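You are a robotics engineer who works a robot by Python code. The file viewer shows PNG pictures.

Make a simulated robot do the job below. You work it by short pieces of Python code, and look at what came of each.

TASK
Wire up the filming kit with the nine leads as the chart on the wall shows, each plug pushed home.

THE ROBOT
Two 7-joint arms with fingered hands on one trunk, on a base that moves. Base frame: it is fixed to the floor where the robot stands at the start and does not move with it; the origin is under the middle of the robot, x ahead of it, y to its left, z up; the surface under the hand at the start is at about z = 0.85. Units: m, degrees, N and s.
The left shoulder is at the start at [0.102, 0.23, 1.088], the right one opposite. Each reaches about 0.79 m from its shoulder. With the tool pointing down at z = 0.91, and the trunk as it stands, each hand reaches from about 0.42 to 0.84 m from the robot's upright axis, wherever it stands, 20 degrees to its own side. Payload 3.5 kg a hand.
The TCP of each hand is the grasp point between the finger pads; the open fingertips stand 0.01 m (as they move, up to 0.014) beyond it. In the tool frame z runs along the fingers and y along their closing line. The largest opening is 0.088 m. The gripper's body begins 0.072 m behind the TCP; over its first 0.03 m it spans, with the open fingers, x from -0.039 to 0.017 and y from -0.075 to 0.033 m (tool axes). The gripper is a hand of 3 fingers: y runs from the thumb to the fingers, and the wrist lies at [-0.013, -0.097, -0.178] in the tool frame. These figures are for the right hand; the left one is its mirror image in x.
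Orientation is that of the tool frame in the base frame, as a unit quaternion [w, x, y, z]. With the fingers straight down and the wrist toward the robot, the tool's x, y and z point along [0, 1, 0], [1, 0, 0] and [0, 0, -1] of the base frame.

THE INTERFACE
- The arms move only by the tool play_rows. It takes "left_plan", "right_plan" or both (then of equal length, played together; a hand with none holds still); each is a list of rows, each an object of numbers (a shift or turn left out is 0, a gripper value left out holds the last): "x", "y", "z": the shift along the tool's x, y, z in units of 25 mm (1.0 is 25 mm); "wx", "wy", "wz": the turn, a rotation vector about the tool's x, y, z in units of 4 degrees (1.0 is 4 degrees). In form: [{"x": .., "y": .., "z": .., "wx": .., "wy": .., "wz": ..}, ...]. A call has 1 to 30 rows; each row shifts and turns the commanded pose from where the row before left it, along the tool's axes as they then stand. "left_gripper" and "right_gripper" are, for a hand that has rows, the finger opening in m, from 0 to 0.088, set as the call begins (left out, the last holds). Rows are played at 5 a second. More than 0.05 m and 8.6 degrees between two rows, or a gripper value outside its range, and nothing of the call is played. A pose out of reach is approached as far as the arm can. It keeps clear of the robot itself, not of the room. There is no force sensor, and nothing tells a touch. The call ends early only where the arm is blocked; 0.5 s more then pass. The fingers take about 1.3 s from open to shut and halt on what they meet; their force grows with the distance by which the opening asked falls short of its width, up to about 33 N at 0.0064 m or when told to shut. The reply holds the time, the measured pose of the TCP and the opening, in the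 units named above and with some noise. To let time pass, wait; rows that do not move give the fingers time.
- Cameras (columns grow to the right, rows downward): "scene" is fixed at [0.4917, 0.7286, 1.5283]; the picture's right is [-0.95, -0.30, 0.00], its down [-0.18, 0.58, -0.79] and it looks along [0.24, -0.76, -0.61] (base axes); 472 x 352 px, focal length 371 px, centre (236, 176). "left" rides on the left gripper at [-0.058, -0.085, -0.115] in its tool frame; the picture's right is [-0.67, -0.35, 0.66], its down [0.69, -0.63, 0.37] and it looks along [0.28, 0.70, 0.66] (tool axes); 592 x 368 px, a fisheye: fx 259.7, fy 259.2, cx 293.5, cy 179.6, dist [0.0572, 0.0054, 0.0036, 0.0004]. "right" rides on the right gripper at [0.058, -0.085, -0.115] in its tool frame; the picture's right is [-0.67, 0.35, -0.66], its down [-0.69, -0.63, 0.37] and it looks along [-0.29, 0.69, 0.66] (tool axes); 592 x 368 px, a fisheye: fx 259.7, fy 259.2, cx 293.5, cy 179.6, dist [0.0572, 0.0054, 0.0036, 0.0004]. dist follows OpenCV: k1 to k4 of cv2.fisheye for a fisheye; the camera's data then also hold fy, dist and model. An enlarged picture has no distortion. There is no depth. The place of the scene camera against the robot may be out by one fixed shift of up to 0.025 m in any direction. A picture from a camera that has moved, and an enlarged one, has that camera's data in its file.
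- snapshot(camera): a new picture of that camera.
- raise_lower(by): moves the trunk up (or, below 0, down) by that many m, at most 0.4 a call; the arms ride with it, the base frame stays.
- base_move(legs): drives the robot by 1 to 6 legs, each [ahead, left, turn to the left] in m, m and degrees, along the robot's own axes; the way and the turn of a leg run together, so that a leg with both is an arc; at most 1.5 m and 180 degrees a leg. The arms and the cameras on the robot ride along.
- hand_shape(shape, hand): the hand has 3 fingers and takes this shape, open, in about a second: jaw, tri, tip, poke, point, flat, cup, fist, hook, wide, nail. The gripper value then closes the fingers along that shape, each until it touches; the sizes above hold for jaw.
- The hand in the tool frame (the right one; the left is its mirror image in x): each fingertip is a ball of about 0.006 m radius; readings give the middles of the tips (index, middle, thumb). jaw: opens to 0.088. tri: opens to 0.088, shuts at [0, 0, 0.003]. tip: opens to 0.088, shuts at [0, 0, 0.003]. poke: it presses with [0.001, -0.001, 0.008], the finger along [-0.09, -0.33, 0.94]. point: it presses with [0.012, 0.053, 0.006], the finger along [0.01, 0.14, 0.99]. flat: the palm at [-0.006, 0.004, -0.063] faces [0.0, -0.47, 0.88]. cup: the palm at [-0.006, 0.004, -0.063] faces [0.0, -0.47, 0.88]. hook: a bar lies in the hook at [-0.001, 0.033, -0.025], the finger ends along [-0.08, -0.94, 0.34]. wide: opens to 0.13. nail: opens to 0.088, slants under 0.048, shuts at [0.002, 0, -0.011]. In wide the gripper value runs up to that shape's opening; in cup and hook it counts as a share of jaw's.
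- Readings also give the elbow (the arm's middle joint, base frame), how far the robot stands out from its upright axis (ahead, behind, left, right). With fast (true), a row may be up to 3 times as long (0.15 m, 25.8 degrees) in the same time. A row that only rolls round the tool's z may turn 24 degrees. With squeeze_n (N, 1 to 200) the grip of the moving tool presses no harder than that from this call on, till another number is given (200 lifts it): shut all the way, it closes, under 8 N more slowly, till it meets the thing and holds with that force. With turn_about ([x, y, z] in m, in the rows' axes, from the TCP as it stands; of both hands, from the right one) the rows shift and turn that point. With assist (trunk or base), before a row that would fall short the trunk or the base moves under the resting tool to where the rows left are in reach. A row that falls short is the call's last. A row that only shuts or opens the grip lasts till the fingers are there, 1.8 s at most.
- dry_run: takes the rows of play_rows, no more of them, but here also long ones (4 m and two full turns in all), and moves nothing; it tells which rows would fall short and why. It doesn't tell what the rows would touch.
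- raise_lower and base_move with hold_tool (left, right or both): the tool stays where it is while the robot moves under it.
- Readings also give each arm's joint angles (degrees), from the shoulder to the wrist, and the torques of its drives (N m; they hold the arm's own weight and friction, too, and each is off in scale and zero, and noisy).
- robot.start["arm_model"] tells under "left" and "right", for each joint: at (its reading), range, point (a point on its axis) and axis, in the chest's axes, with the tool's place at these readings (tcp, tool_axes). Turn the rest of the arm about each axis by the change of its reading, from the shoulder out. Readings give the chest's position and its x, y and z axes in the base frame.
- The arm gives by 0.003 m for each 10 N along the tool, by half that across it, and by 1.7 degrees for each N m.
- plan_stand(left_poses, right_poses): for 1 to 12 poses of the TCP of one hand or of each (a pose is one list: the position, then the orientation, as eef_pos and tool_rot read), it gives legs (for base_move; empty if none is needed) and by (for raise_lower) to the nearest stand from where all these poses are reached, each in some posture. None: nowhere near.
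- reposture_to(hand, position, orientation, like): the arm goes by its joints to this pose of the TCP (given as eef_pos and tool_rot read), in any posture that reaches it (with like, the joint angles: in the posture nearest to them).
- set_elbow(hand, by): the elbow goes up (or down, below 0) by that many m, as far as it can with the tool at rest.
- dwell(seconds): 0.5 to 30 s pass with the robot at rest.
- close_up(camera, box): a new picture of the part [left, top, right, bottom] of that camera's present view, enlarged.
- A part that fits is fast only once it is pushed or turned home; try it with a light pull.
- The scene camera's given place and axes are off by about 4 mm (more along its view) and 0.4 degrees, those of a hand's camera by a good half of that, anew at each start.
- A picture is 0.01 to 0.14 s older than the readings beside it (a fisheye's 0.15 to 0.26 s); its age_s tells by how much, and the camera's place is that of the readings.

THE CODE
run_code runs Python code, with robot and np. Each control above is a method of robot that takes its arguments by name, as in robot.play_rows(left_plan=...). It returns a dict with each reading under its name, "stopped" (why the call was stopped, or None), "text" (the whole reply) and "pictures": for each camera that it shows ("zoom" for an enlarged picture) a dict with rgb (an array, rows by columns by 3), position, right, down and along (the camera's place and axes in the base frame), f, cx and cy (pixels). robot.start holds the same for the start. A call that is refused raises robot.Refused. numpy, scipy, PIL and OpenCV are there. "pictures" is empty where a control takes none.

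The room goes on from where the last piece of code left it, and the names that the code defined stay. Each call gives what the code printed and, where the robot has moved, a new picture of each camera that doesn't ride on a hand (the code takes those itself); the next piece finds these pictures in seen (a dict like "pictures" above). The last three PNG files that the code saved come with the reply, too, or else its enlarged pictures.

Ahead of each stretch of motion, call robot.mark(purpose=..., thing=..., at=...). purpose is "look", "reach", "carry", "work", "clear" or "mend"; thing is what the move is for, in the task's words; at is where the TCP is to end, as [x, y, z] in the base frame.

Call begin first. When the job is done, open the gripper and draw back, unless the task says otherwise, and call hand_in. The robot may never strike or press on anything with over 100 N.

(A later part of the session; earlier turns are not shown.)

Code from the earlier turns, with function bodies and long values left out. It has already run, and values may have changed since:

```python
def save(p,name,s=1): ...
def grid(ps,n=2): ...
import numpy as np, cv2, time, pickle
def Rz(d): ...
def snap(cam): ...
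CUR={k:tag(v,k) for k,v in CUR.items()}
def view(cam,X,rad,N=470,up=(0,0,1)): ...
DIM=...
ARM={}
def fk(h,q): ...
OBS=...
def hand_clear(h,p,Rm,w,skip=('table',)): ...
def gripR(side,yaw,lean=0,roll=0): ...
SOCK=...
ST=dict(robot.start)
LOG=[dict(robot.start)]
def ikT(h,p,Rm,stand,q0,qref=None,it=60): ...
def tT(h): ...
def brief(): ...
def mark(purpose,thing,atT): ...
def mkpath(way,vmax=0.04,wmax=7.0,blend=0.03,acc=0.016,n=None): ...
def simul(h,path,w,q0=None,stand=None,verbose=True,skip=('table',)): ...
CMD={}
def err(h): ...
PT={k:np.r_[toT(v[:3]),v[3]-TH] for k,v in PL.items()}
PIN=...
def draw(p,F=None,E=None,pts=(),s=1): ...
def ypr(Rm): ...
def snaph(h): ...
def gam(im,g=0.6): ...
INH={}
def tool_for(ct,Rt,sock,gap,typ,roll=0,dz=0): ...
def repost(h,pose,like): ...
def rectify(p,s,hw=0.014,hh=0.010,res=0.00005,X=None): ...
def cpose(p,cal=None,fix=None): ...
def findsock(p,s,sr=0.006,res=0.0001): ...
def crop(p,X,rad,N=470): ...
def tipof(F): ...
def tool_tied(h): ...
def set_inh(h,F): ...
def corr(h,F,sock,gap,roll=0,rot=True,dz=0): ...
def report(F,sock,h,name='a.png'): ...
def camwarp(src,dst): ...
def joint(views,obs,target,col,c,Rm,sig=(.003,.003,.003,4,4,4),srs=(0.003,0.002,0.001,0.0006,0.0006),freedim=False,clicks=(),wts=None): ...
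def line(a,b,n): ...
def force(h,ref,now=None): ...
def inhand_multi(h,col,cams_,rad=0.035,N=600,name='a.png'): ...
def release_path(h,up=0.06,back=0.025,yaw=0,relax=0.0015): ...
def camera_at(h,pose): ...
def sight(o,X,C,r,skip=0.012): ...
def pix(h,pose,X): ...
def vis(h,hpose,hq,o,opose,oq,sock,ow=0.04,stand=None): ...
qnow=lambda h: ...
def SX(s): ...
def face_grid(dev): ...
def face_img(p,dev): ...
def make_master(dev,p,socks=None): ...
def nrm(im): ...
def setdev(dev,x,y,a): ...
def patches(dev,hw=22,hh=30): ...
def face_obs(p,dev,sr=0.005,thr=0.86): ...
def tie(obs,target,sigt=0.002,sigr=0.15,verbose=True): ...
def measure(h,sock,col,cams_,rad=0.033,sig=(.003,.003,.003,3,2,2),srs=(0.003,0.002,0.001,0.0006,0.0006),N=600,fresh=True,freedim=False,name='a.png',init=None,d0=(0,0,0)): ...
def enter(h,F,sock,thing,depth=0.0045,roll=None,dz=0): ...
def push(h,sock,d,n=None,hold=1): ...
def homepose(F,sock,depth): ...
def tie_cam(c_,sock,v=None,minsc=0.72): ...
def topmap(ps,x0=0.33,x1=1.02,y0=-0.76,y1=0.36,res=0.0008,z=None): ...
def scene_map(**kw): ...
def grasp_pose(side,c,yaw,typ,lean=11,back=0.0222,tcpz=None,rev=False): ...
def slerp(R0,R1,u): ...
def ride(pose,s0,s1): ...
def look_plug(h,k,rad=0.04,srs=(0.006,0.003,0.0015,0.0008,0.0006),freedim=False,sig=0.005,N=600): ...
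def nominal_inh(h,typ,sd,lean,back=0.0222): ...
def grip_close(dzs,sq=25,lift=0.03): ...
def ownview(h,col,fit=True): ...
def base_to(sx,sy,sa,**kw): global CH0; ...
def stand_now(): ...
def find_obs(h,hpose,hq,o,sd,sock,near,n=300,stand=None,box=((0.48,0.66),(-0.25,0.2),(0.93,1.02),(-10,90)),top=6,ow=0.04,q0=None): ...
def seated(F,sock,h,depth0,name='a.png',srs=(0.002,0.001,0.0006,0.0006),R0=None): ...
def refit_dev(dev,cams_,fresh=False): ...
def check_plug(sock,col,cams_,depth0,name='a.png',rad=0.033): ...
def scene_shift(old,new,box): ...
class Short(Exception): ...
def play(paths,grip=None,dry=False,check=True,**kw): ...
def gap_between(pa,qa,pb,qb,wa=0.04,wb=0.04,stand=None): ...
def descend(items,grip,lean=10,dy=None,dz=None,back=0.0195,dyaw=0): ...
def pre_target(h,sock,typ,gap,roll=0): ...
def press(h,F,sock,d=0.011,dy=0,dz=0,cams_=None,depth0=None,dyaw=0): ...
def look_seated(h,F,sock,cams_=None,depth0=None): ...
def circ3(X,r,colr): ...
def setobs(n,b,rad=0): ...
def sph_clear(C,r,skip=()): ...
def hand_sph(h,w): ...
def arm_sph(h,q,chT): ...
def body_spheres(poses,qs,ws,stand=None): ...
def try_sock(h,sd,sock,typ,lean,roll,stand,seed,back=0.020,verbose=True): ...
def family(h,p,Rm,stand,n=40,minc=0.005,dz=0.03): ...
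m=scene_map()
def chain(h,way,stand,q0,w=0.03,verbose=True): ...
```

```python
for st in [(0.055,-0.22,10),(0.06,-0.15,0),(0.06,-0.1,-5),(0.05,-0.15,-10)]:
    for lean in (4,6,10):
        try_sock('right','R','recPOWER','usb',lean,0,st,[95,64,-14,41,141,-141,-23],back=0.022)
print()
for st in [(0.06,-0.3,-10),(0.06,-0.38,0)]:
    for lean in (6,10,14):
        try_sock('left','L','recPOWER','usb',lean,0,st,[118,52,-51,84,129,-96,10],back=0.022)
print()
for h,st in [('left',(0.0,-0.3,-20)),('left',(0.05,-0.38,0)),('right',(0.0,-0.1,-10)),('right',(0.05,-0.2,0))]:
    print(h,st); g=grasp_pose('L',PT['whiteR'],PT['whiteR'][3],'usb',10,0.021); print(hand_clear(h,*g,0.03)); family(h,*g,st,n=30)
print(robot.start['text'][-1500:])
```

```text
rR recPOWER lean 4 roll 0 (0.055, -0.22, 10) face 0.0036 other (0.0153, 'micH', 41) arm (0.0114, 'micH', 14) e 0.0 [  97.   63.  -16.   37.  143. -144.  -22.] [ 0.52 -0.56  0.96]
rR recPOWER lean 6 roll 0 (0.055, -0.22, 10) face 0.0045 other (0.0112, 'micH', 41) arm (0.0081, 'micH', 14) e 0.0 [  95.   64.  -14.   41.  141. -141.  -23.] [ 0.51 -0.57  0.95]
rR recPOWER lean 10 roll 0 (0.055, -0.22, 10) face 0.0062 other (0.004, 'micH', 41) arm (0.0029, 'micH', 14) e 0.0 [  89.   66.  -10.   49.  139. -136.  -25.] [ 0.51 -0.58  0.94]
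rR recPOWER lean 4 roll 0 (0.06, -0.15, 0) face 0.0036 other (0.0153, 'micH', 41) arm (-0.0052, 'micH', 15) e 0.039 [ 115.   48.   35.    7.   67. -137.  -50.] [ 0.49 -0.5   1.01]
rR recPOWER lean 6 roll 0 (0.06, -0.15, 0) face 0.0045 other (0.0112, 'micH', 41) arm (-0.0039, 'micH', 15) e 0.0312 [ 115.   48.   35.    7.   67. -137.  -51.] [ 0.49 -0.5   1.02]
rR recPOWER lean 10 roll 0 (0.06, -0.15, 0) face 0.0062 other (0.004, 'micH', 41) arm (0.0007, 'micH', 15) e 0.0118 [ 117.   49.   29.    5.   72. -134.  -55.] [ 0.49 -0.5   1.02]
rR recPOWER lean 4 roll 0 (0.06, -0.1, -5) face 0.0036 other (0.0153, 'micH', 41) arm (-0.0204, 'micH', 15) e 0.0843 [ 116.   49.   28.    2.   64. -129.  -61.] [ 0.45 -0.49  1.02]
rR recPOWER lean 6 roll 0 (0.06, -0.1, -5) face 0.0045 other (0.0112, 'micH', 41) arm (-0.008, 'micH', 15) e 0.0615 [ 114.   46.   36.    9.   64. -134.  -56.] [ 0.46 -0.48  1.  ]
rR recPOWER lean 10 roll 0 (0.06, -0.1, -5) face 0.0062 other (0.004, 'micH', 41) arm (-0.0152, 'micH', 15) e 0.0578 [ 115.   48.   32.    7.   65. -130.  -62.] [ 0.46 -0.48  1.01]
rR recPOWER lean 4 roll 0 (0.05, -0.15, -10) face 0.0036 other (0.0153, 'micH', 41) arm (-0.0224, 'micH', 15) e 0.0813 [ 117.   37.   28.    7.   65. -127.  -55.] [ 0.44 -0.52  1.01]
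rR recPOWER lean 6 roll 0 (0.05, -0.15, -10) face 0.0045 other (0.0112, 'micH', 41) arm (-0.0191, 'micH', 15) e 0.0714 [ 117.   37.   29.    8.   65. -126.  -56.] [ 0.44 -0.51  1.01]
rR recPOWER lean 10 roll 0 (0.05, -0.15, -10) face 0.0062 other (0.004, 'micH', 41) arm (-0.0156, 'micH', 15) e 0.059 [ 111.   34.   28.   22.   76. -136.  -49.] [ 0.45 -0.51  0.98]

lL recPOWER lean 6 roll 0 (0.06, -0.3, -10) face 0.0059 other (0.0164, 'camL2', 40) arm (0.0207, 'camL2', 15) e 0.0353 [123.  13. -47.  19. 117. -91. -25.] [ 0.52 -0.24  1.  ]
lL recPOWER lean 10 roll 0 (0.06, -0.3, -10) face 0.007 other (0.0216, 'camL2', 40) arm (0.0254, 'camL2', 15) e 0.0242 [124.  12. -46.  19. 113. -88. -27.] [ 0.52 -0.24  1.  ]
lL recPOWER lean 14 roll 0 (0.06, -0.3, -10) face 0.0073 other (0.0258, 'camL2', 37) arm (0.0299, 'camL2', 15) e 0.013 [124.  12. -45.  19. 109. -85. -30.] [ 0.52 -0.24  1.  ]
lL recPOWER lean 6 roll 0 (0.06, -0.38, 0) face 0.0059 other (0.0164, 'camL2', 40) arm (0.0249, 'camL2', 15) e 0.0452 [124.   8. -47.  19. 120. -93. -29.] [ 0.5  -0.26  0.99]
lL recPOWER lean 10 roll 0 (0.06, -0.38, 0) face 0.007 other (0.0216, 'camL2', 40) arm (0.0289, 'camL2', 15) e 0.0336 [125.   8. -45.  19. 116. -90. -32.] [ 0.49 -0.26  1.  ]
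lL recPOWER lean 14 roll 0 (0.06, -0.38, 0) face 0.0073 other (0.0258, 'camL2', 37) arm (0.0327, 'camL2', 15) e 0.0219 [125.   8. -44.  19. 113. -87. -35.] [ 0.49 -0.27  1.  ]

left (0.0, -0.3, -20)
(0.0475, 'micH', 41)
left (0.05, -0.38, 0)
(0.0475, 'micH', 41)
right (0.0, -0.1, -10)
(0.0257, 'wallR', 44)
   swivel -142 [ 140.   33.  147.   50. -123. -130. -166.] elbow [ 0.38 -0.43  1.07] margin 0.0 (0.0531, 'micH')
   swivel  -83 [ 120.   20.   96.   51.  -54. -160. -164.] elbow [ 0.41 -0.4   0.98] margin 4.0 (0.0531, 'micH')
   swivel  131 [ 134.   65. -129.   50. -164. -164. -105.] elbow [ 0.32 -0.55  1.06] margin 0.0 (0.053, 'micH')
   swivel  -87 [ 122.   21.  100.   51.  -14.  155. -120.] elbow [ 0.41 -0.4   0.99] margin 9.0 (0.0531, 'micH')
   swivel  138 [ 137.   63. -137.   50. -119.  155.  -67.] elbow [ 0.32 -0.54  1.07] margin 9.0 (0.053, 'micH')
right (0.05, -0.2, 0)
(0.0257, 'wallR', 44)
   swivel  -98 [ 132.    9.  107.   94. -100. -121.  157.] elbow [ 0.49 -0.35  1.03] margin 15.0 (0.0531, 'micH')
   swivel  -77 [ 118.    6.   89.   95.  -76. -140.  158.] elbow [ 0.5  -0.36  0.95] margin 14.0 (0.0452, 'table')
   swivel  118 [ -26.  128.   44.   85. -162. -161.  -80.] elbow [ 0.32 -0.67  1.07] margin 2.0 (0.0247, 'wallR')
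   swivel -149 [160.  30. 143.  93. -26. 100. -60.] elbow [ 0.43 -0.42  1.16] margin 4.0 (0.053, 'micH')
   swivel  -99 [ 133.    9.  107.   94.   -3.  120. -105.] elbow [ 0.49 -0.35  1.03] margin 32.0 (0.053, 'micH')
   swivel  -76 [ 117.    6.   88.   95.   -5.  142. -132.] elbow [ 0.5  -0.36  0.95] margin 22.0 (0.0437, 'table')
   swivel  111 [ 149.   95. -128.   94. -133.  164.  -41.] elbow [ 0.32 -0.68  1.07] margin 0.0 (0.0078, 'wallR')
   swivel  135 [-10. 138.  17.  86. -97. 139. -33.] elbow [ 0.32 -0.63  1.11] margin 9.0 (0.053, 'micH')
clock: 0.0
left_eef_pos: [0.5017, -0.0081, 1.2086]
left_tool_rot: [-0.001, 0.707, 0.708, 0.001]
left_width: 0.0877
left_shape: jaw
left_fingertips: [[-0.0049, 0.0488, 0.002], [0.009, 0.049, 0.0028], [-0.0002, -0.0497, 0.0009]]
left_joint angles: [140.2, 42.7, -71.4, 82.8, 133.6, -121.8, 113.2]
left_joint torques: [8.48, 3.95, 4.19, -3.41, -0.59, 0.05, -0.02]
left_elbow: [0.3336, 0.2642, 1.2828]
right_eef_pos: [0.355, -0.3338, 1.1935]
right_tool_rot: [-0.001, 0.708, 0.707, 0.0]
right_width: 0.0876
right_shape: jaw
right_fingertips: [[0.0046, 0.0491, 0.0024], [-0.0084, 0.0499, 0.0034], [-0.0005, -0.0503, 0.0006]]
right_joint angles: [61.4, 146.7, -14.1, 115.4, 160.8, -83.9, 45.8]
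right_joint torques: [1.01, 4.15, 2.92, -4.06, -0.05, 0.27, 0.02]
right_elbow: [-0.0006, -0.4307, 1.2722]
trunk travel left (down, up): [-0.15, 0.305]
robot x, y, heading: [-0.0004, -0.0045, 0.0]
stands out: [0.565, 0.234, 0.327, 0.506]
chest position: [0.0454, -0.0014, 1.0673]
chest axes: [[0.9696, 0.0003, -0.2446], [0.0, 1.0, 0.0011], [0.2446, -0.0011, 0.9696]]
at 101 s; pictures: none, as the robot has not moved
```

```python
s0=stand_now()
for st in [(-0.01,-0.09,-12),(-0.02,-0.08,-10),(0.0,-0.07,-14)]:
    print('==',st)
    a=ride(tT('right'),s0,st); g=grasp_pose('R',PT['whiteR'],PT['whiteR'][3],'usb',5,0.0228); hv=(g[0]+[0,0,0.06],g[1])
    print(a[0].round(3),hand_clear('right',*a,0.03,()))
    q=chain('right',[a,hv,g],st,qnow('right'))
    a=ride(tT('left'),s0,st); g=grasp_pose('L',PT['whiteL'],PT['whiteL'][3],'usb',10,0.0228); hv=(g[0]+[0,0,0.06],g[1])
    print(a[0].round(3)); q=chain('left',[a,hv,g],st,qnow('left'))
    inh=nominal_inh('left','usb','L',10,0.0228); tg=tool_for(*inh,'USB',-0.02,'usb'); pre=tool_for(*inh,'USB',0.011,'usb')
    qL=chain('left',[g,hv,(pre[0]+[-0.01,0,0.04],pre[1]),pre,tg],st,q)
st=(-0.01,-0.09,-12)
qL,_=ikT('left',*pre,st,qL)
o=find_obs('left',pre,qL,'right','R','USB',np.array([0.58,-0.25,0.95]),n=500,stand=st,box=((0.5,0.70),(-0.32,-0.12),(0.92,1.0),(-80,10)),top=10,ow=0.03)
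```

```text
== (-0.01, -0.09, -12)
[ 0.586 -0.247  0.981] (0.1194, 'table', 0)
right 15 rows; hand (0.0672, 'wallR', 41, 13) arm (0.0519, 'wallR', 6, 14) ikerr 0.0002 margin (35, 5, 0) q [ 90. 105. -59. 100. 108. -69.  39.] elbow [ 0.114 -0.638  1.018]
[ 0.473 -0.076  0.981]
left 9 rows; hand (0.0713, 'supply', 15, 7) arm (0.0975, 'table', 2, 8) ikerr 0.0001 margin (16, 4, 0) q [127.  81. -87. 121. 100. -96.  98.] elbow [0.423 0.282 1.053]
left 17 rows; hand (-0.0015, 'supply', 12, 16) arm (0.0644, 'table', 2, 16) ikerr 0.0002 margin (23, 4, 0) q [113.  56. -63.  67. 134. -85. -20.] elbow [0.487 0.18  0.995]
== (-0.02, -0.08, -10)
[ 0.581 -0.216  0.981] (0.1194, 'table', 0)
right 15 rows; hand (0.0672, 'wallR', 41, 13) arm (0.0667, 'wallR', 6, 14) ikerr 0.0002 margin (35, 5, 0) q [ 89. 107. -59.  97. 109. -68.  35.] elbow [ 0.113 -0.623  1.022]
[ 0.462 -0.049  0.981]
left 8 rows; hand (0.0713, 'supply', 15, 6) arm (0.1026, 'table', 2, 7) ikerr 0.0002 margin (17, 4, 0) q [127.  75. -87. 116. 100. -96.  97.] elbow [0.418 0.28  1.053]
left 17 rows; hand (-0.0015, 'supply', 12, 16) arm (0.0679, 'table', 2, 16) ikerr 0.0002 margin (29, 4, 0) q [114.  48. -61.  58. 133. -87. -22.] elbow [0.476 0.166 0.991]
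== (0.0, -0.07, -14)
[ 0.59  -0.248  0.981] (0.1194, 'table', 0)
right 15 rows; hand (0.0672, 'wallR', 41, 13) arm (0.0671, 'wallR', 6, 14) ikerr 0.0001 margin (35, 5, 0) q [ 90. 103. -58.  97. 109. -70.  36.] elbow [ 0.114 -0.623  1.014]
[ 0.483 -0.072  0.981]
left 9 rows; hand (0.0713, 'supply', 15, 7) arm (0.0927, 'table', 1, 8) ikerr 0.0002 margin (16, 4, 0) q [129.  81. -88. 124. 102. -99. 103.] elbow [0.443 0.287 1.057]
left 17 rows; hand (-0.0015, 'supply', 12, 16) arm (0.0618, 'table', 2, 16) ikerr 0.0002 margin (21, 4, 0) q [113.  59. -64.  72. 133. -82. -17.] elbow [0.502 0.196 0.998]
0.0055 [ 0.554 -0.201  0.965] -72 {'scene': [0.0071, 0.0112], 'other': [0.0051, 0.0057], 'px': [275.0, 98.0], 'dist': np.float64(0.33), 'graze': 56, 'elev': 33}
0.0055 [ 0.605 -0.199  0.921] -79 {'scene': [0.0071, 0.0112], 'other': [0.0066, 0.0061], 'px': [266.0, 76.0], 'dist': np.float64(0.26), 'graze': 57, 'elev': 32}
0.0054 [ 0.566 -0.188  0.964] -68 {'scene': [0.0071, 0.0112], 'other': [0.0047, 0.0062], 'px': [281.0, 117.0], 'dist': np.float64(0.32), 'graze': 55, 'elev': 34}
0.0054 [ 0.565 -0.197  0.923] -68 {'scene': [0.0071, 0.0112], 'other': [0.0039, 0.0044], 'px': [305.0, 95.0], 'dist': np.float64(0.3), 'graze': 61, 'elev': 27}
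0.0053 [ 0.544 -0.185  0.938] -73 {'scene': [0.0071, 0.0112], 'other': [0.0069, 0.0064], 'px': [300.0, 97.0], 'dist': np.float64(0.32), 'graze': 61, 'elev': 28}
0.0053 [ 0.608 -0.318  0.928] -15 {'scene': [0.0071, 0.0112], 'other': [0.0052, 0.0047], 'px': [345.0, 129.0], 'dist': np.float64(0.37), 'graze': 34, 'elev': 22}
0.0053 [ 0.571 -0.167  0.949] -62 {'scene': [0.0071, 0.0112], 'other': [0.0072, 0.0067], 'px': [302.0, 140.0], 'dist': np.float64(0.31), 'graze': 57, 'elev': 32}
0.0052 [ 0.584 -0.16   0.957] -65 {'scene': [0.0071, 0.0112], 'other': [0.0079, 0.0084], 'px': [289.0, 143.0], 'dist': np.float64(0.3), 'graze': 55, 'elev': 35}
0.0052 [ 0.547 -0.168  0.979] -72 {'scene': [0.0071, 0.0112], 'other': [0.0092, 0.009], 'px': [281.0, 126.0], 'dist': np.float64(0.34), 'graze': 55, 'elev': 35}
0.0052 [ 0.665 -0.288  0.955] -15 {'scene': [0.0071, 0.0112], 'other': [0.0089, 0.005], 'px': [302.0, 123.0], 'dist': np.float64(0.33), 'graze': 27, 'elev': 30}
at 101 s; pictures: none, as the robot has not moved
```

```python
g=grasp_pose('L',PT['whiteL'],PT['whiteL'][3],'usb',10,0.0228); hv=(g[0]+[0,0,0.058],g[1])
mark('reach','white lead, left plug',g[0])
base_to(-0.01,-0.085,-12); brief()
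ob=(np.array([0.595,-0.205,0.945]),gripR('R',-70,8))
pl=mkpath([CMD['left'],(hv[0]+[-0.02,-0.01,0.02],hv[1]),hv]); pr=mkpath([CMD['right'],ob],n=len(pl))
ql=simul('left',pl,0.036); qr=simul('right',pr,0.03); print(gap_between(hv,ql,ob,qr), len(pl),len(pr))
```

```text
stand [ -0.008  -0.089 -12.27 ] stopped None
t 103.4 stand [ -0.008  -0.089 -12.27 ] chest [0.0996, -0.0953, 0.9476]
  left [ 0.4742 -0.0764  0.9804] w 0.0392 q [144.3, 77.1, -73.8, 128.4, 126.6, -98.3, 84.0] elbow [0.403 0.259 1.115]
  right [ 0.5872 -0.2464  0.9812] w 0.0307 q [118.5, 51.9, -51.4, 83.7, 129.6, -95.3, 10.1] elbow [ 0.342 -0.503  1.023]
left 8 rows; hand (0.0739, 'supply', 15, 7) arm (0.107, 'table', 1, 7) ikerr 0.0001 margin (16, 4, 0) q [ 134.   81.  -86.  117.  110. -102.   96.] elbow [0.417 0.279 1.075]
right 9 rows; hand (0.1119, 'supply', 3, 8) arm (0.1112, 'table', 4, 0) ikerr 0.0001 margin (36, 5, 0) q [130.  47. -71.  92. 108. -94.  70.] elbow [ 0.354 -0.466  1.06 ]
0.136 8 9
at 103 s; pictures: scene
```

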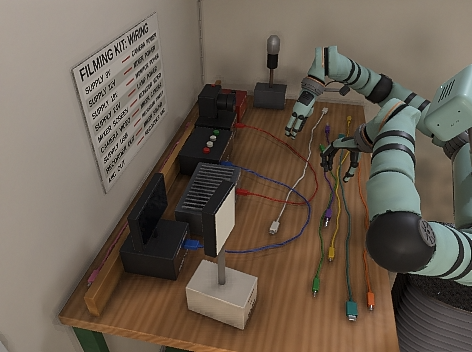

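```python
pl=mkpath([CMD['left'],(hv[0]+[-0.02,-0.01,0.02],hv[1]),hv],n=9)
r=play({'left':pl,'right':pr},{'left':0.036,'right':0.034})
F,img=look_plug('left','whiteL',freedim=True)
snaph('right'); snap('scene')
v=view('right',SX('USB'),0.06,N=600)
save(grid([img,gam(v['rgb'],0.7)],2),'a.png',1.1); print(err('left'),err('right'))
```

```text
whiteL [0.6071 0.0122 0.8553] [78.97  0.    0.  ] [(142, 141, 0.02)] [30.06 16.73 11.64]
(array([ 0.8,  1.1, -0.3]), array([ 0.06, -0.08, -0.09])) (array([-0.9, -1.3, -1.1]), array([0.01, 0.01, 0.09]))
at 106 s; pictures: scene, a.png
```

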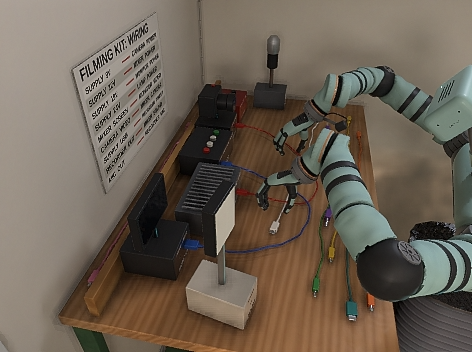

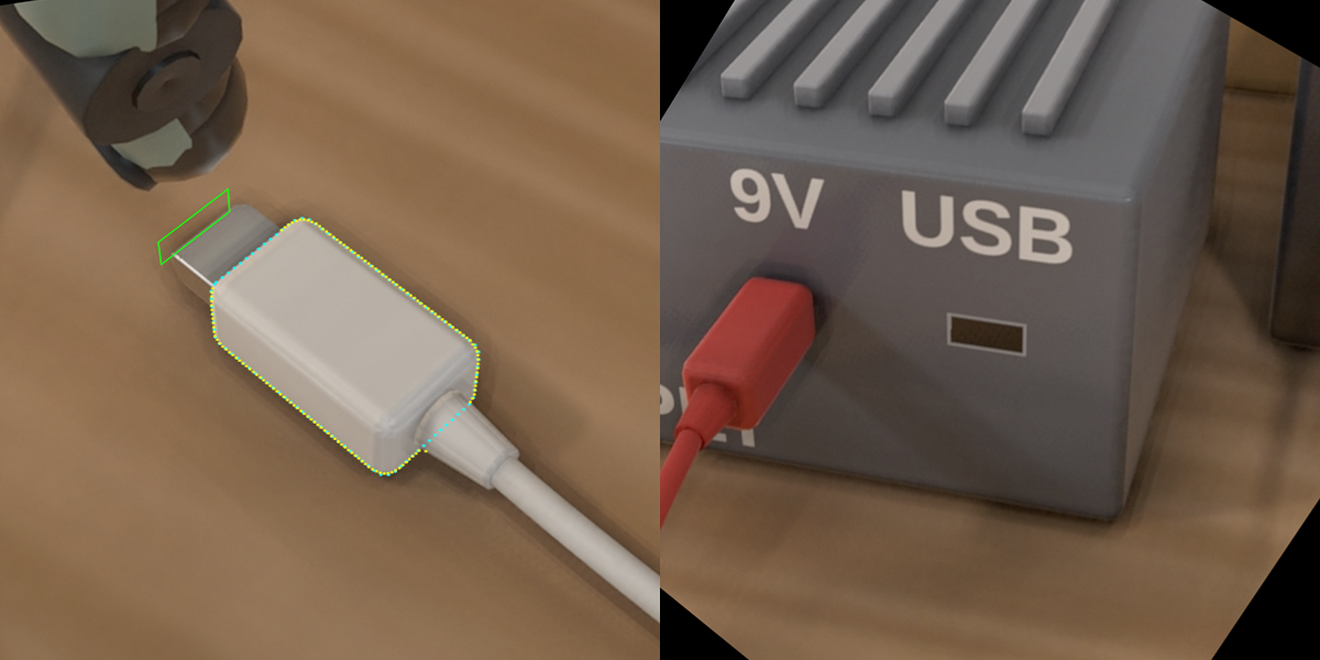

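```python
DIM['usb']=np.array([0.0299,0.0167,0.0116]); PIN['usb']=(0.012,0.0045,0.009)
refit_dev('supply',['right','scene','left']); print(SOCK['USB'])
F,img=look_plug('left','whiteL')
descend({'left':(F,'L')},{'left':0.034},lean=10,back=0.0208)
snaph('left'); v2=view('left',F['c'],0.04,N=600)
save(grid([img,gam(draw(v2,F),0.7)],2),'a.png',1.1)
```

```text
tie right ['USB'] 24 patches [ 3.8  0.7 -1.3] [-0.14  0.01  0.04] rms 0.23
  tie right ['24V', '19V'] 31 patches [ 3.7  0.6 -1.4] [-0.23 -0.03  0.1 ] rms 0.32
  tie scene [] 8 patches [-0.3 -1.7  1.2] [-0.04  0.    0.01] rms 0.23
  tie scene [] 1 patches [-0.4 -1.4  1.4] [-0.05  0.   -0.01] rms 0.06
  tie left ['USB'] 25 patches [ 2.1 -1.1 -1.4] [0.08 0.06 0.09] rms 0.56
  tie left [] 6 patches [ 0.8 -0.7 -1.4] [-0.03 -0.01 -0.02] rms 0.24
supply shift mm [0.2 2. ] turn -0.41 +- 0.11 rms 0.51
(np.float64(0.7210255813726889), np.float64(-0.1035671813278711), np.float64(-0.4088979304457084))
whiteL [0.6072 0.0122 0.8553] [79.06 -0.    0.  ] [(140, 139, 0.04)] [29.9 16.7 11.6]
left d [-0.0007 -0.003  -0.0582]
DRY ok
{'left': ([0.6054, 0.0064, 0.8607], [-2.8, 1.7, 0.6])}
at 108 s; pictures: scene, a.png
```

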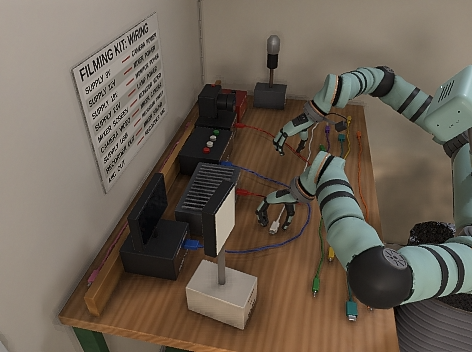

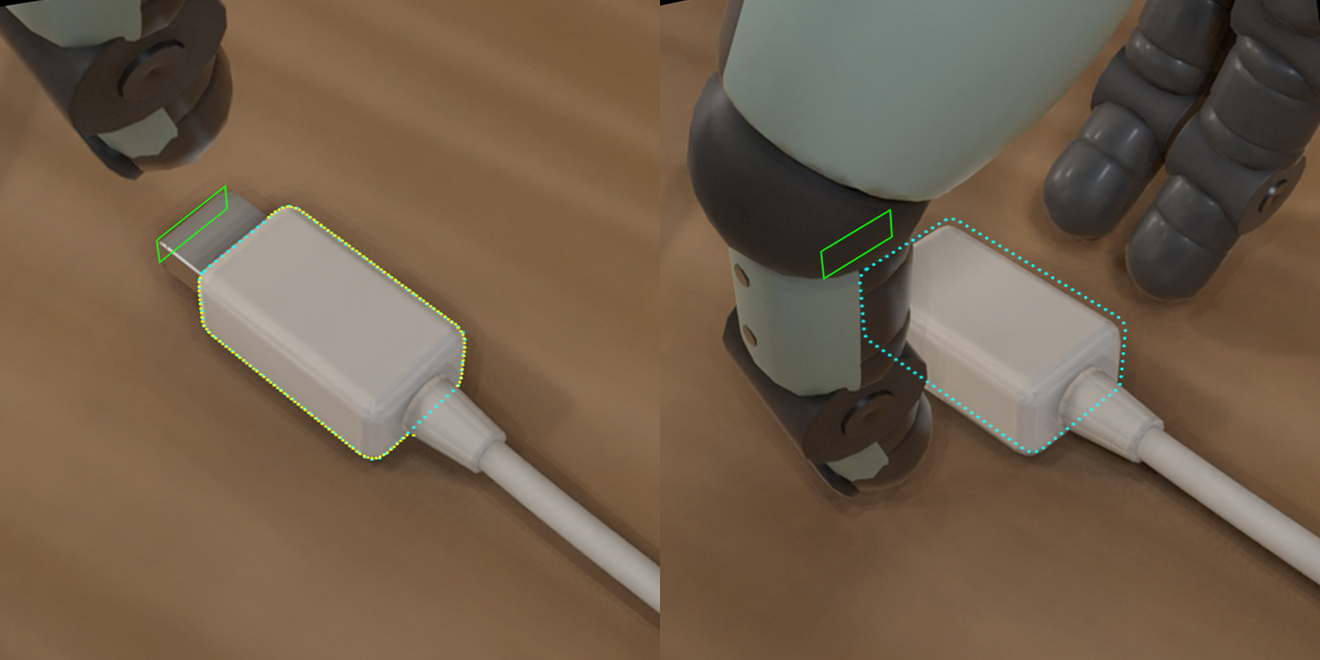

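```python
INH['left']=nominal_inh('left','usb','L',10,0.0208); print('nominal',INH['left'][0]*1000,ypr(INH['left'][1]))
F1,img=look_plug('left','whiteL',srs=(0.003,0.0015,0.0008,0.0006)); tp,tR=tool_tied('left'); print('in tool',(tR.T@(F1['c']-tp)*1000).round(1),ypr(tR.T@F1['R']),tp)
print(ST['left_fingertips'])
```

```text
nominal [ 5.4833 -0.6     5.5915] [  0. -10. 180.]
whiteL [0.6061 0.0123 0.8553] [80.25  0.    0.  ] [(109, 96, 0.12)] [29.9 16.7 11.6]
in tool [ 4.4 -0.9  7.2] [  -0.93   -9.95 -179.7 ] [0.606  0.0067 0.8616]
[[-0.0042, 0.0228, 0.0037], [0.0094, 0.0234, 0.004], [0.0002, -0.024, 0.0025]]
at 108 s; pictures: 621_zoom.png
```

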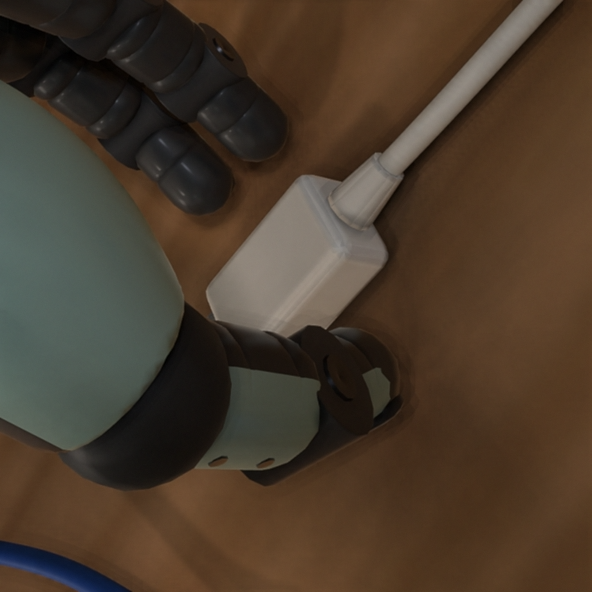

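```python
grip_close({'left':-0.0012},sq=33)
F1,img=ownview('left','white'); save(img,'a.png',1.2); print(ST['left_fingertips'],force('left',LOG[-2]))
```

```text
{'left': (0.0121, [0.605, 0.006, 0.8609])}
left [(85, 79, 0.03)] in tool [ 6.2 -1.9  8. ] [  -0.37  -11.11 -179.57] 0.0121
[[-0.0047, 0.0097, 0.0037], [0.0085, 0.0104, 0.0038], [-0.0001, -0.0169, 0.0031]] [-0.3 -0.1 -3.1]
at 109 s; pictures: scene, a.png
```

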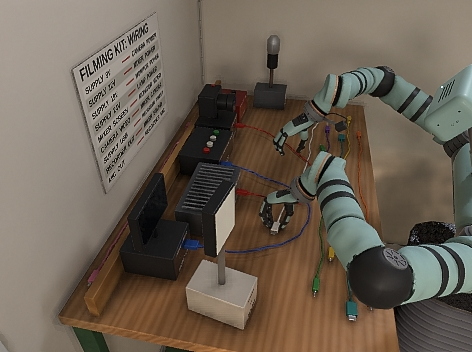

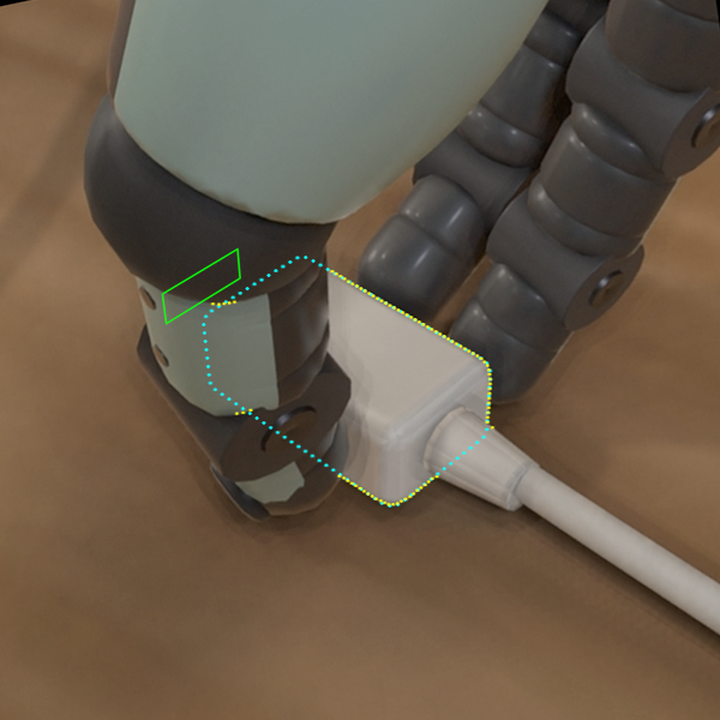

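```python
INH['left']=(np.array([0.0052,-0.003,0.007]),INH['left'][1])
pre=pre_target('left','USB','usb',0.011); a=CMD['left']
mark('carry','white lead, left plug',pre[0])
way=[a,(a[0]+[0.002,-0.006,0.05],a[1]),(np.array([0.635,-0.06,0.938]),slerp(a[1],pre[1],0.65)),(pre[0]+[-0.022,0,0.032],pre[1]),(pre[0]+[-0.008,0,0.002],pre[1]),pre]
pl=mkpath(way,vmax=0.03,acc=0.008,blend=0.025); ql=simul('left',pl,0.012); print(gap_between(pre,ql,CMD['right'],qnow('right')))
r=play({'left':pl+[pre]})
F=measure('left','USB','white',['left','right'])
```

```text
left 18 rows; hand (0.0268, 'supply', 12, 17) arm (0.0652, 'table', 2, 17) ikerr 0.0001 margin (23, 4, 0) q [113.  60. -63.  77. 133. -82. -15.] elbow [0.483 0.2   0.998]
0.05
  tie left [] 17 patches [ 2.   1.4 -0.9] [ 0.05 -0.01  0.07] rms 0.39
  tie right ['USB'] 13 patches [ 2.5  2.  -1. ] [0.04 0.03 0.01] rms 0.43
  sigma tip mm [0.1  0.09 0.11] deg [0.6 0.3 0.2] fix {'left': [2.0, 1.5, -0.8], 'right': [2.6, 2.1, -1.1]}
tip-socket mm [-11.13   2.59  -0.53] ypr [ 5.4  -0.37  0.39] [(85, 74, 0.09), (103, 95, 0.05)] D [29.9 16.7 11.6] in tool [ 4.8 -2.9  5.1] [  -5.56   -9.86 -179.06]
at 114 s; pictures: scene, a.png
```

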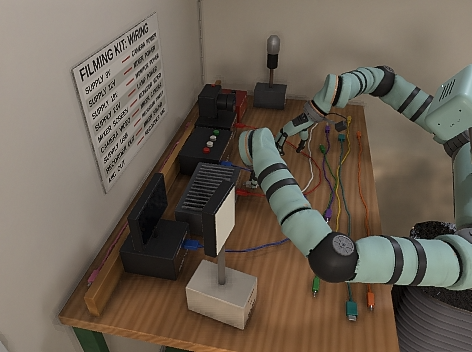

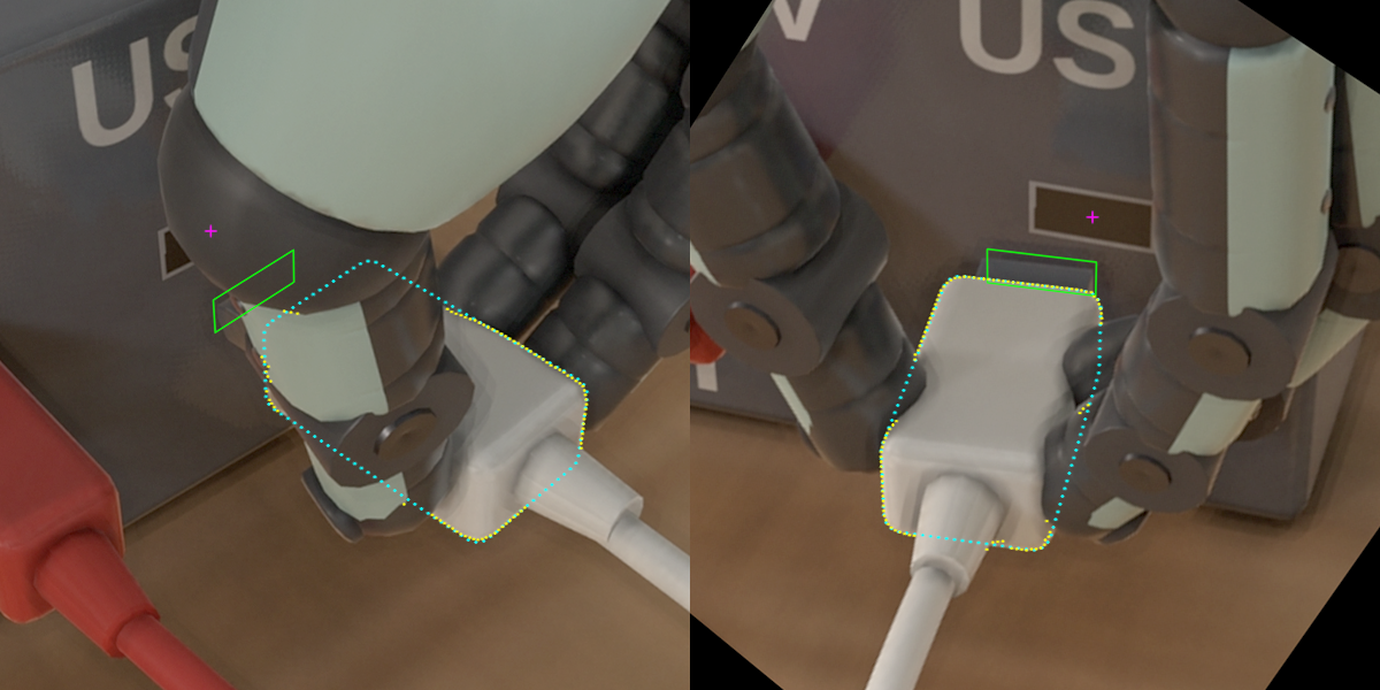

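```python
enter('left',F,'USB','white lead, plug into SUPPLY USB')
F=measure('left','USB','white',['left','right'],d0=(-0.001,0,0))
```

```text
force [ 5.  -0.8 -0.1]
  tie left [] 13 patches [ 0.5  1.6 -1.9] [ 0.03 -0.02  0.01] rms 0.11
  tie right [] 6 patches [ 0.6  1.3 -0.1] [ 0.01 -0.01  0.02] rms 0.31
  sigma tip mm [0.14 0.15 0.15] deg [0.6 0.2 0.2] fix {'left': [0.5, 1.6, -1.9], 'right': [2.1, 1.7, -1.0]}
tip-socket mm [1.58 0.39 0.08] ypr [-0.61  2.39  0.89] [(80, 70, 0.09), (109, 89, 0.08)] D [29.9 16.7 11.6] in tool [ 4.6 -2.8  5.4] [  -4.81  -11.87 -177.96]
at 115 s; pictures: scene, a.png
```

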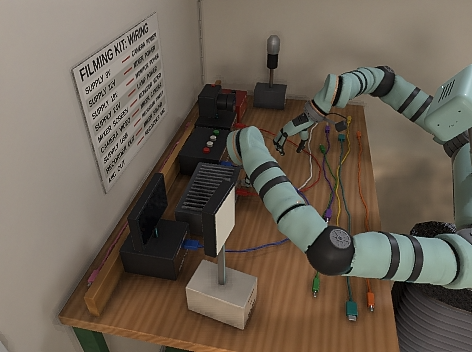

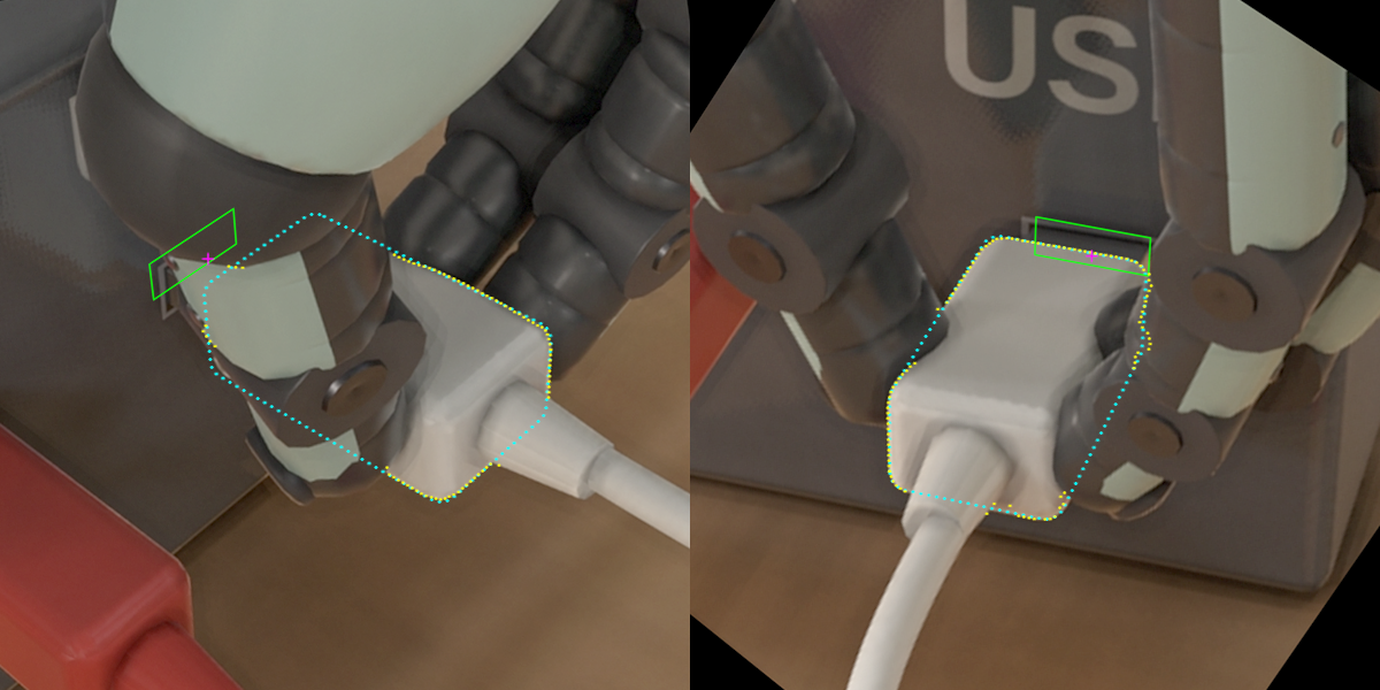

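```python
G=press('left',F,'USB',0.0108,dy=-0.0002,dz=-0.001)
```

```text
force [13.5  0.1 -1.3]
  tie left [] 11 patches [ 2.3  2.1 -1.6] [ 0.01 -0.05  0.02] rms 0.24
  tie right [] 8 patches [-0.1  2.2 -2. ] [0.03 0.04 0.02] rms 0.31
tip-socket mm [8.54 0.22 0.06] ypr [2.39 0.7  0.02] [(88, 75, 0.11), (106, 96, 0.06)] D [29.9 16.7 11.6] in tool [ 3.1 -2.7  5.4] [  -7.89  -10.2  -178.26]
at 117 s; pictures: scene, a.png
```

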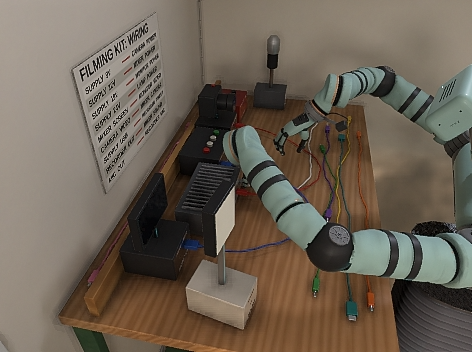

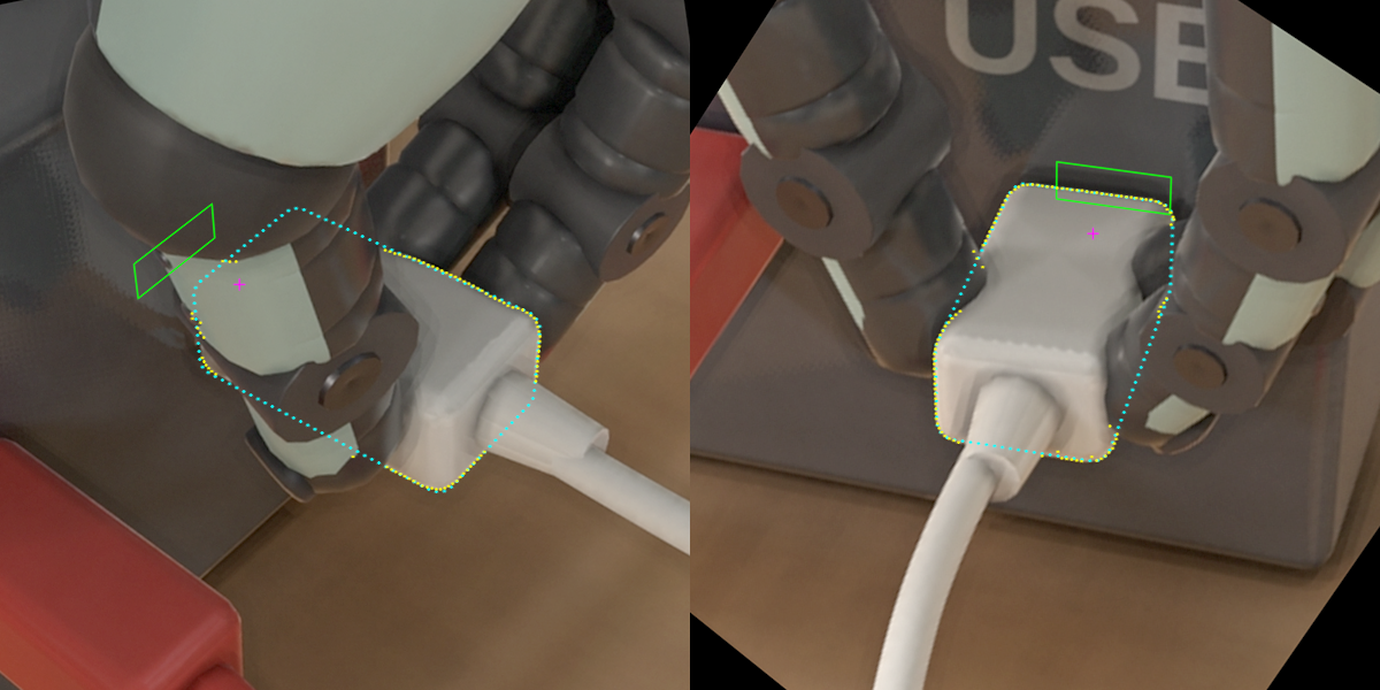

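```python
G=press('left',G,'USB',0.0008,dy=0.0016,dz=-0.0002,depth0=0.0087)
```

```text
force [14.8  0.6 -1.5]
  tie left [] 11 patches [ 2.7  2.7 -1.9] [ 0.03 -0.05  0.02] rms 0.13
  tie right [] 8 patches [-0.3  2.3 -1.8] [0.03 0.04 0.03] rms 0.31
tip-socket mm [ 9.    0.03 -0.1 ] ypr [0.24 0.76 0.02] [(87, 72, 0.11), (106, 95, 0.06)] D [29.9 16.7 11.6] in tool [ 2.8 -2.5  5.3] [  -5.73  -10.32 -178.63]
at 117 s; pictures: scene, a.png
```

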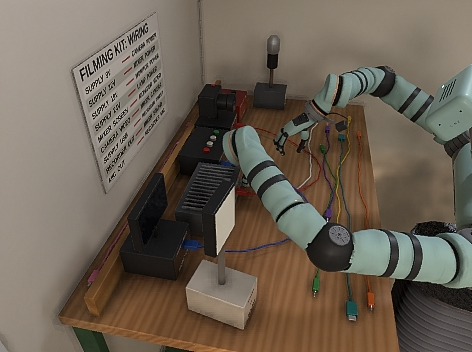

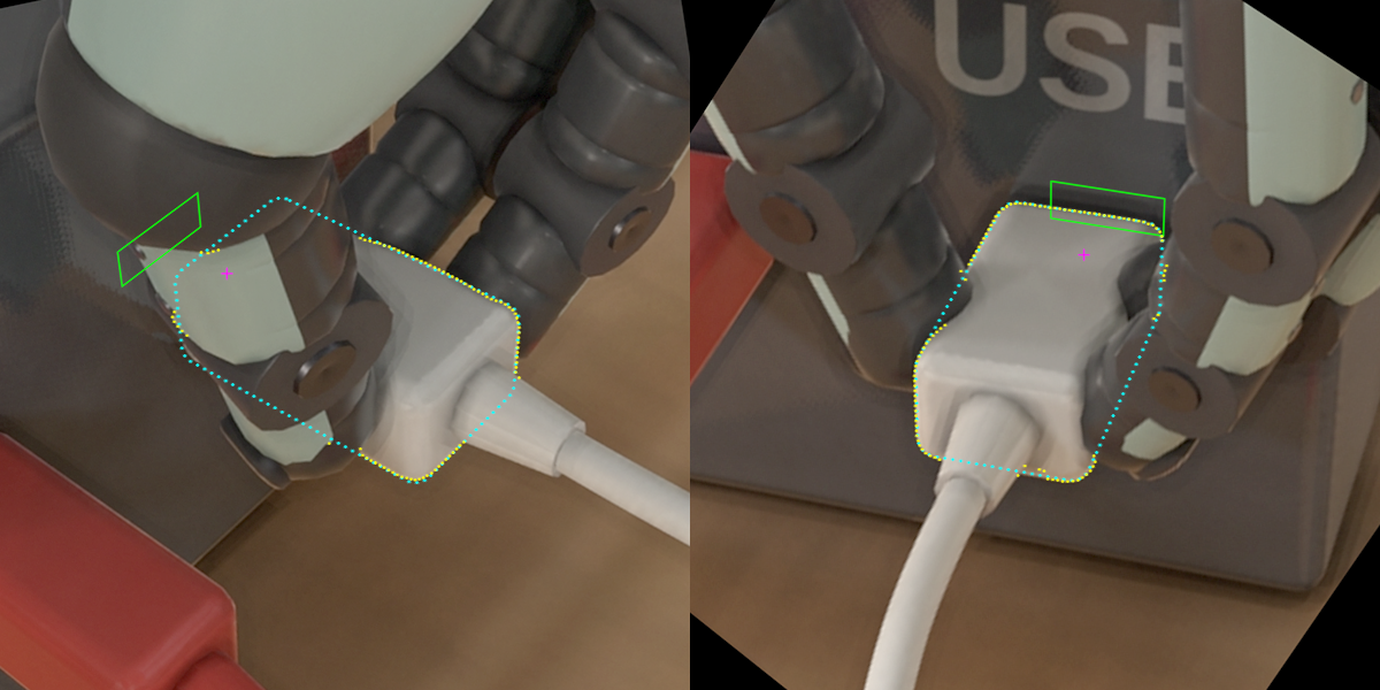

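```python
a=CMD['left']; b=(a[0]+[-0.003,0,0],a[1]); end=(np.array([0.635,-0.115,0.975]),Rz(8)@a[1])
mark('clear','white lead, plug in SUPPLY USB',end[0])
pl=line(a,b,2)+[b]*2+mkpath([b,(b[0]+[-0.003,0,0.03],b[1]),(b[0]+[-0.025,0,0.062],b[1]),end],vmax=0.03,acc=0.008,blend=0.02)
simul('left',pl,0.028); print(gap_between(end,qnow('left'),CMD['right'],qnow('right')))
r=play({'left':pl},{'left':0.028})
G=check_plug('USB','white',['left','right','scene'],0.0088)
save(scene_map(),'b.png',1)
```

```text
left 12 rows; hand (0.0034, 'supply', 12, 0) arm (0.0627, 'table', 2, 0) ikerr 0.0001 margin (22, 5, 7) q [122.  63. -64.  82. 138. -88.  -2.] elbow [0.469 0.204 1.042]
0.015
  tie left [] 22 patches [0.9 1.4 0.1] [ 0.04 -0.06 -0.03] rms 0.14
  tie right [] 12 patches [ 0.8  2.6 -1.4] [0.02 0.02 0.02] rms 0.16
  tie scene [] 1 patches [-1.  -0.7  0.6] [-0.02  0.01 -0.02] rms 0.02
tip-socket mm [ 8.76 -0.12  0.12] ypr [0.42 0.59 0.13] [(170, 136, 0.15), (155, 149, 0.07), (149, 127, 0.13)] D [29.9 16.7 11.6] in tool [ 62.2 136.5  44.5] [ 109.84   -3.49 -172.29]
at 120 s; pictures: scene, a.png, b.png
```

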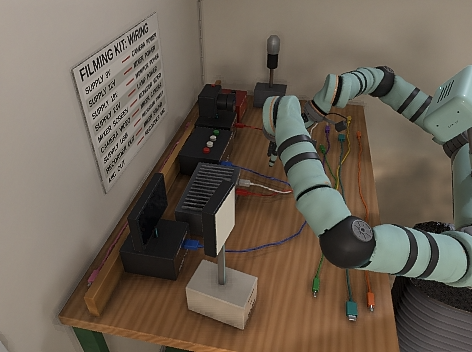

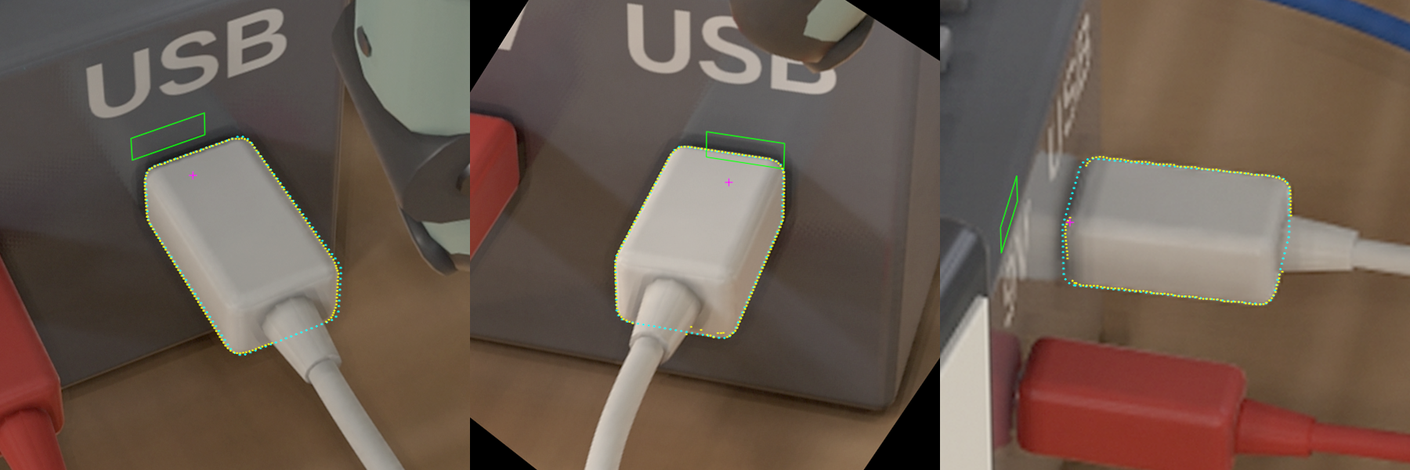

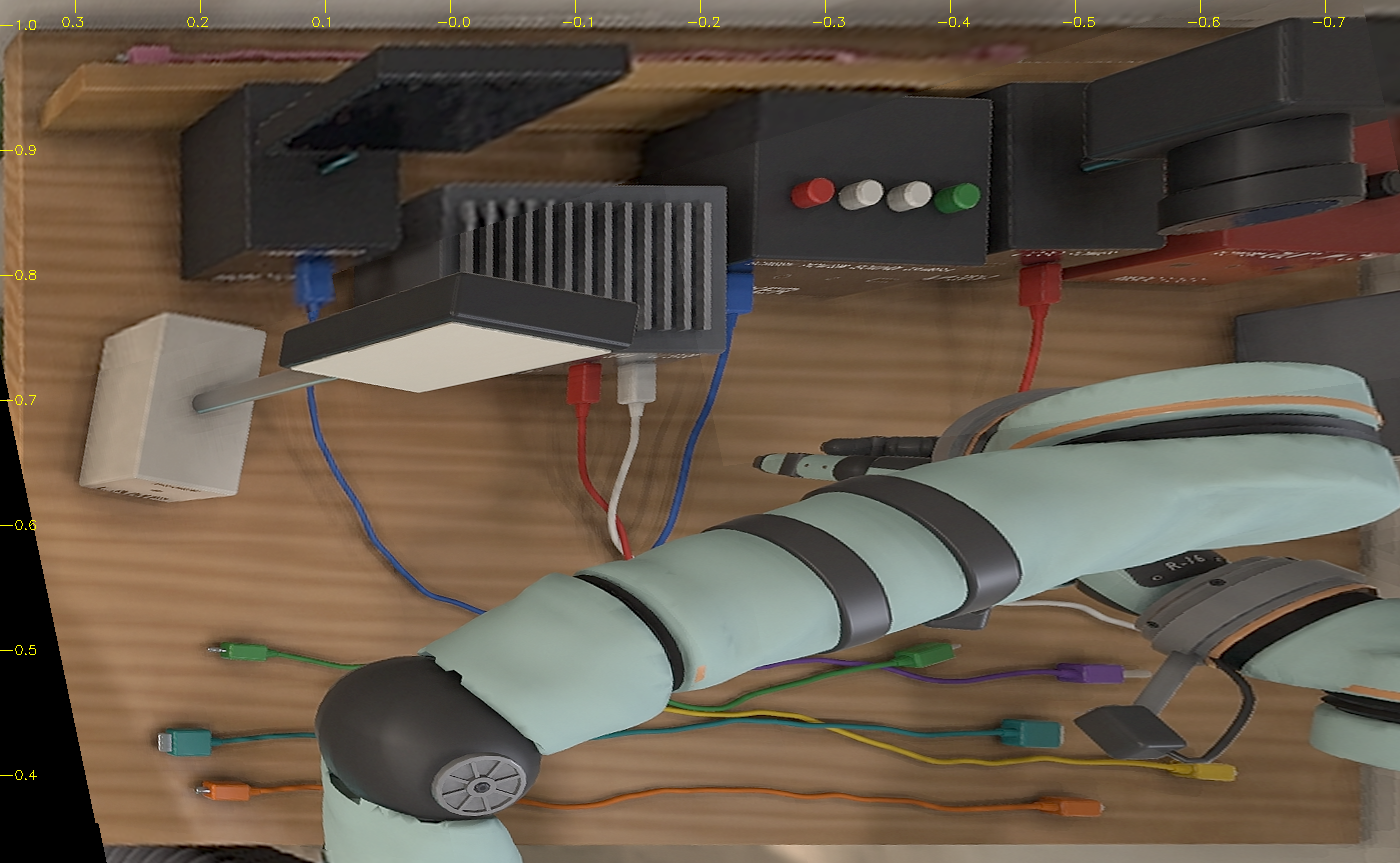

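```python
ims=[]
for c_ in ('left','right','scene'):
    v=view(c_,[0.5,-0.62,0.855],0.09,N=460)
    if v is not None: ims.append(gam(draw(v,pts=[PT['whiteR'][:3]]),0.7))
save(grid(ims,len(ims)),'a.png',1); save(gam(CUR['left']['rgb'],0.7),'b.png',2)
```

```text
at 120 s; pictures: a.png, b.png
```

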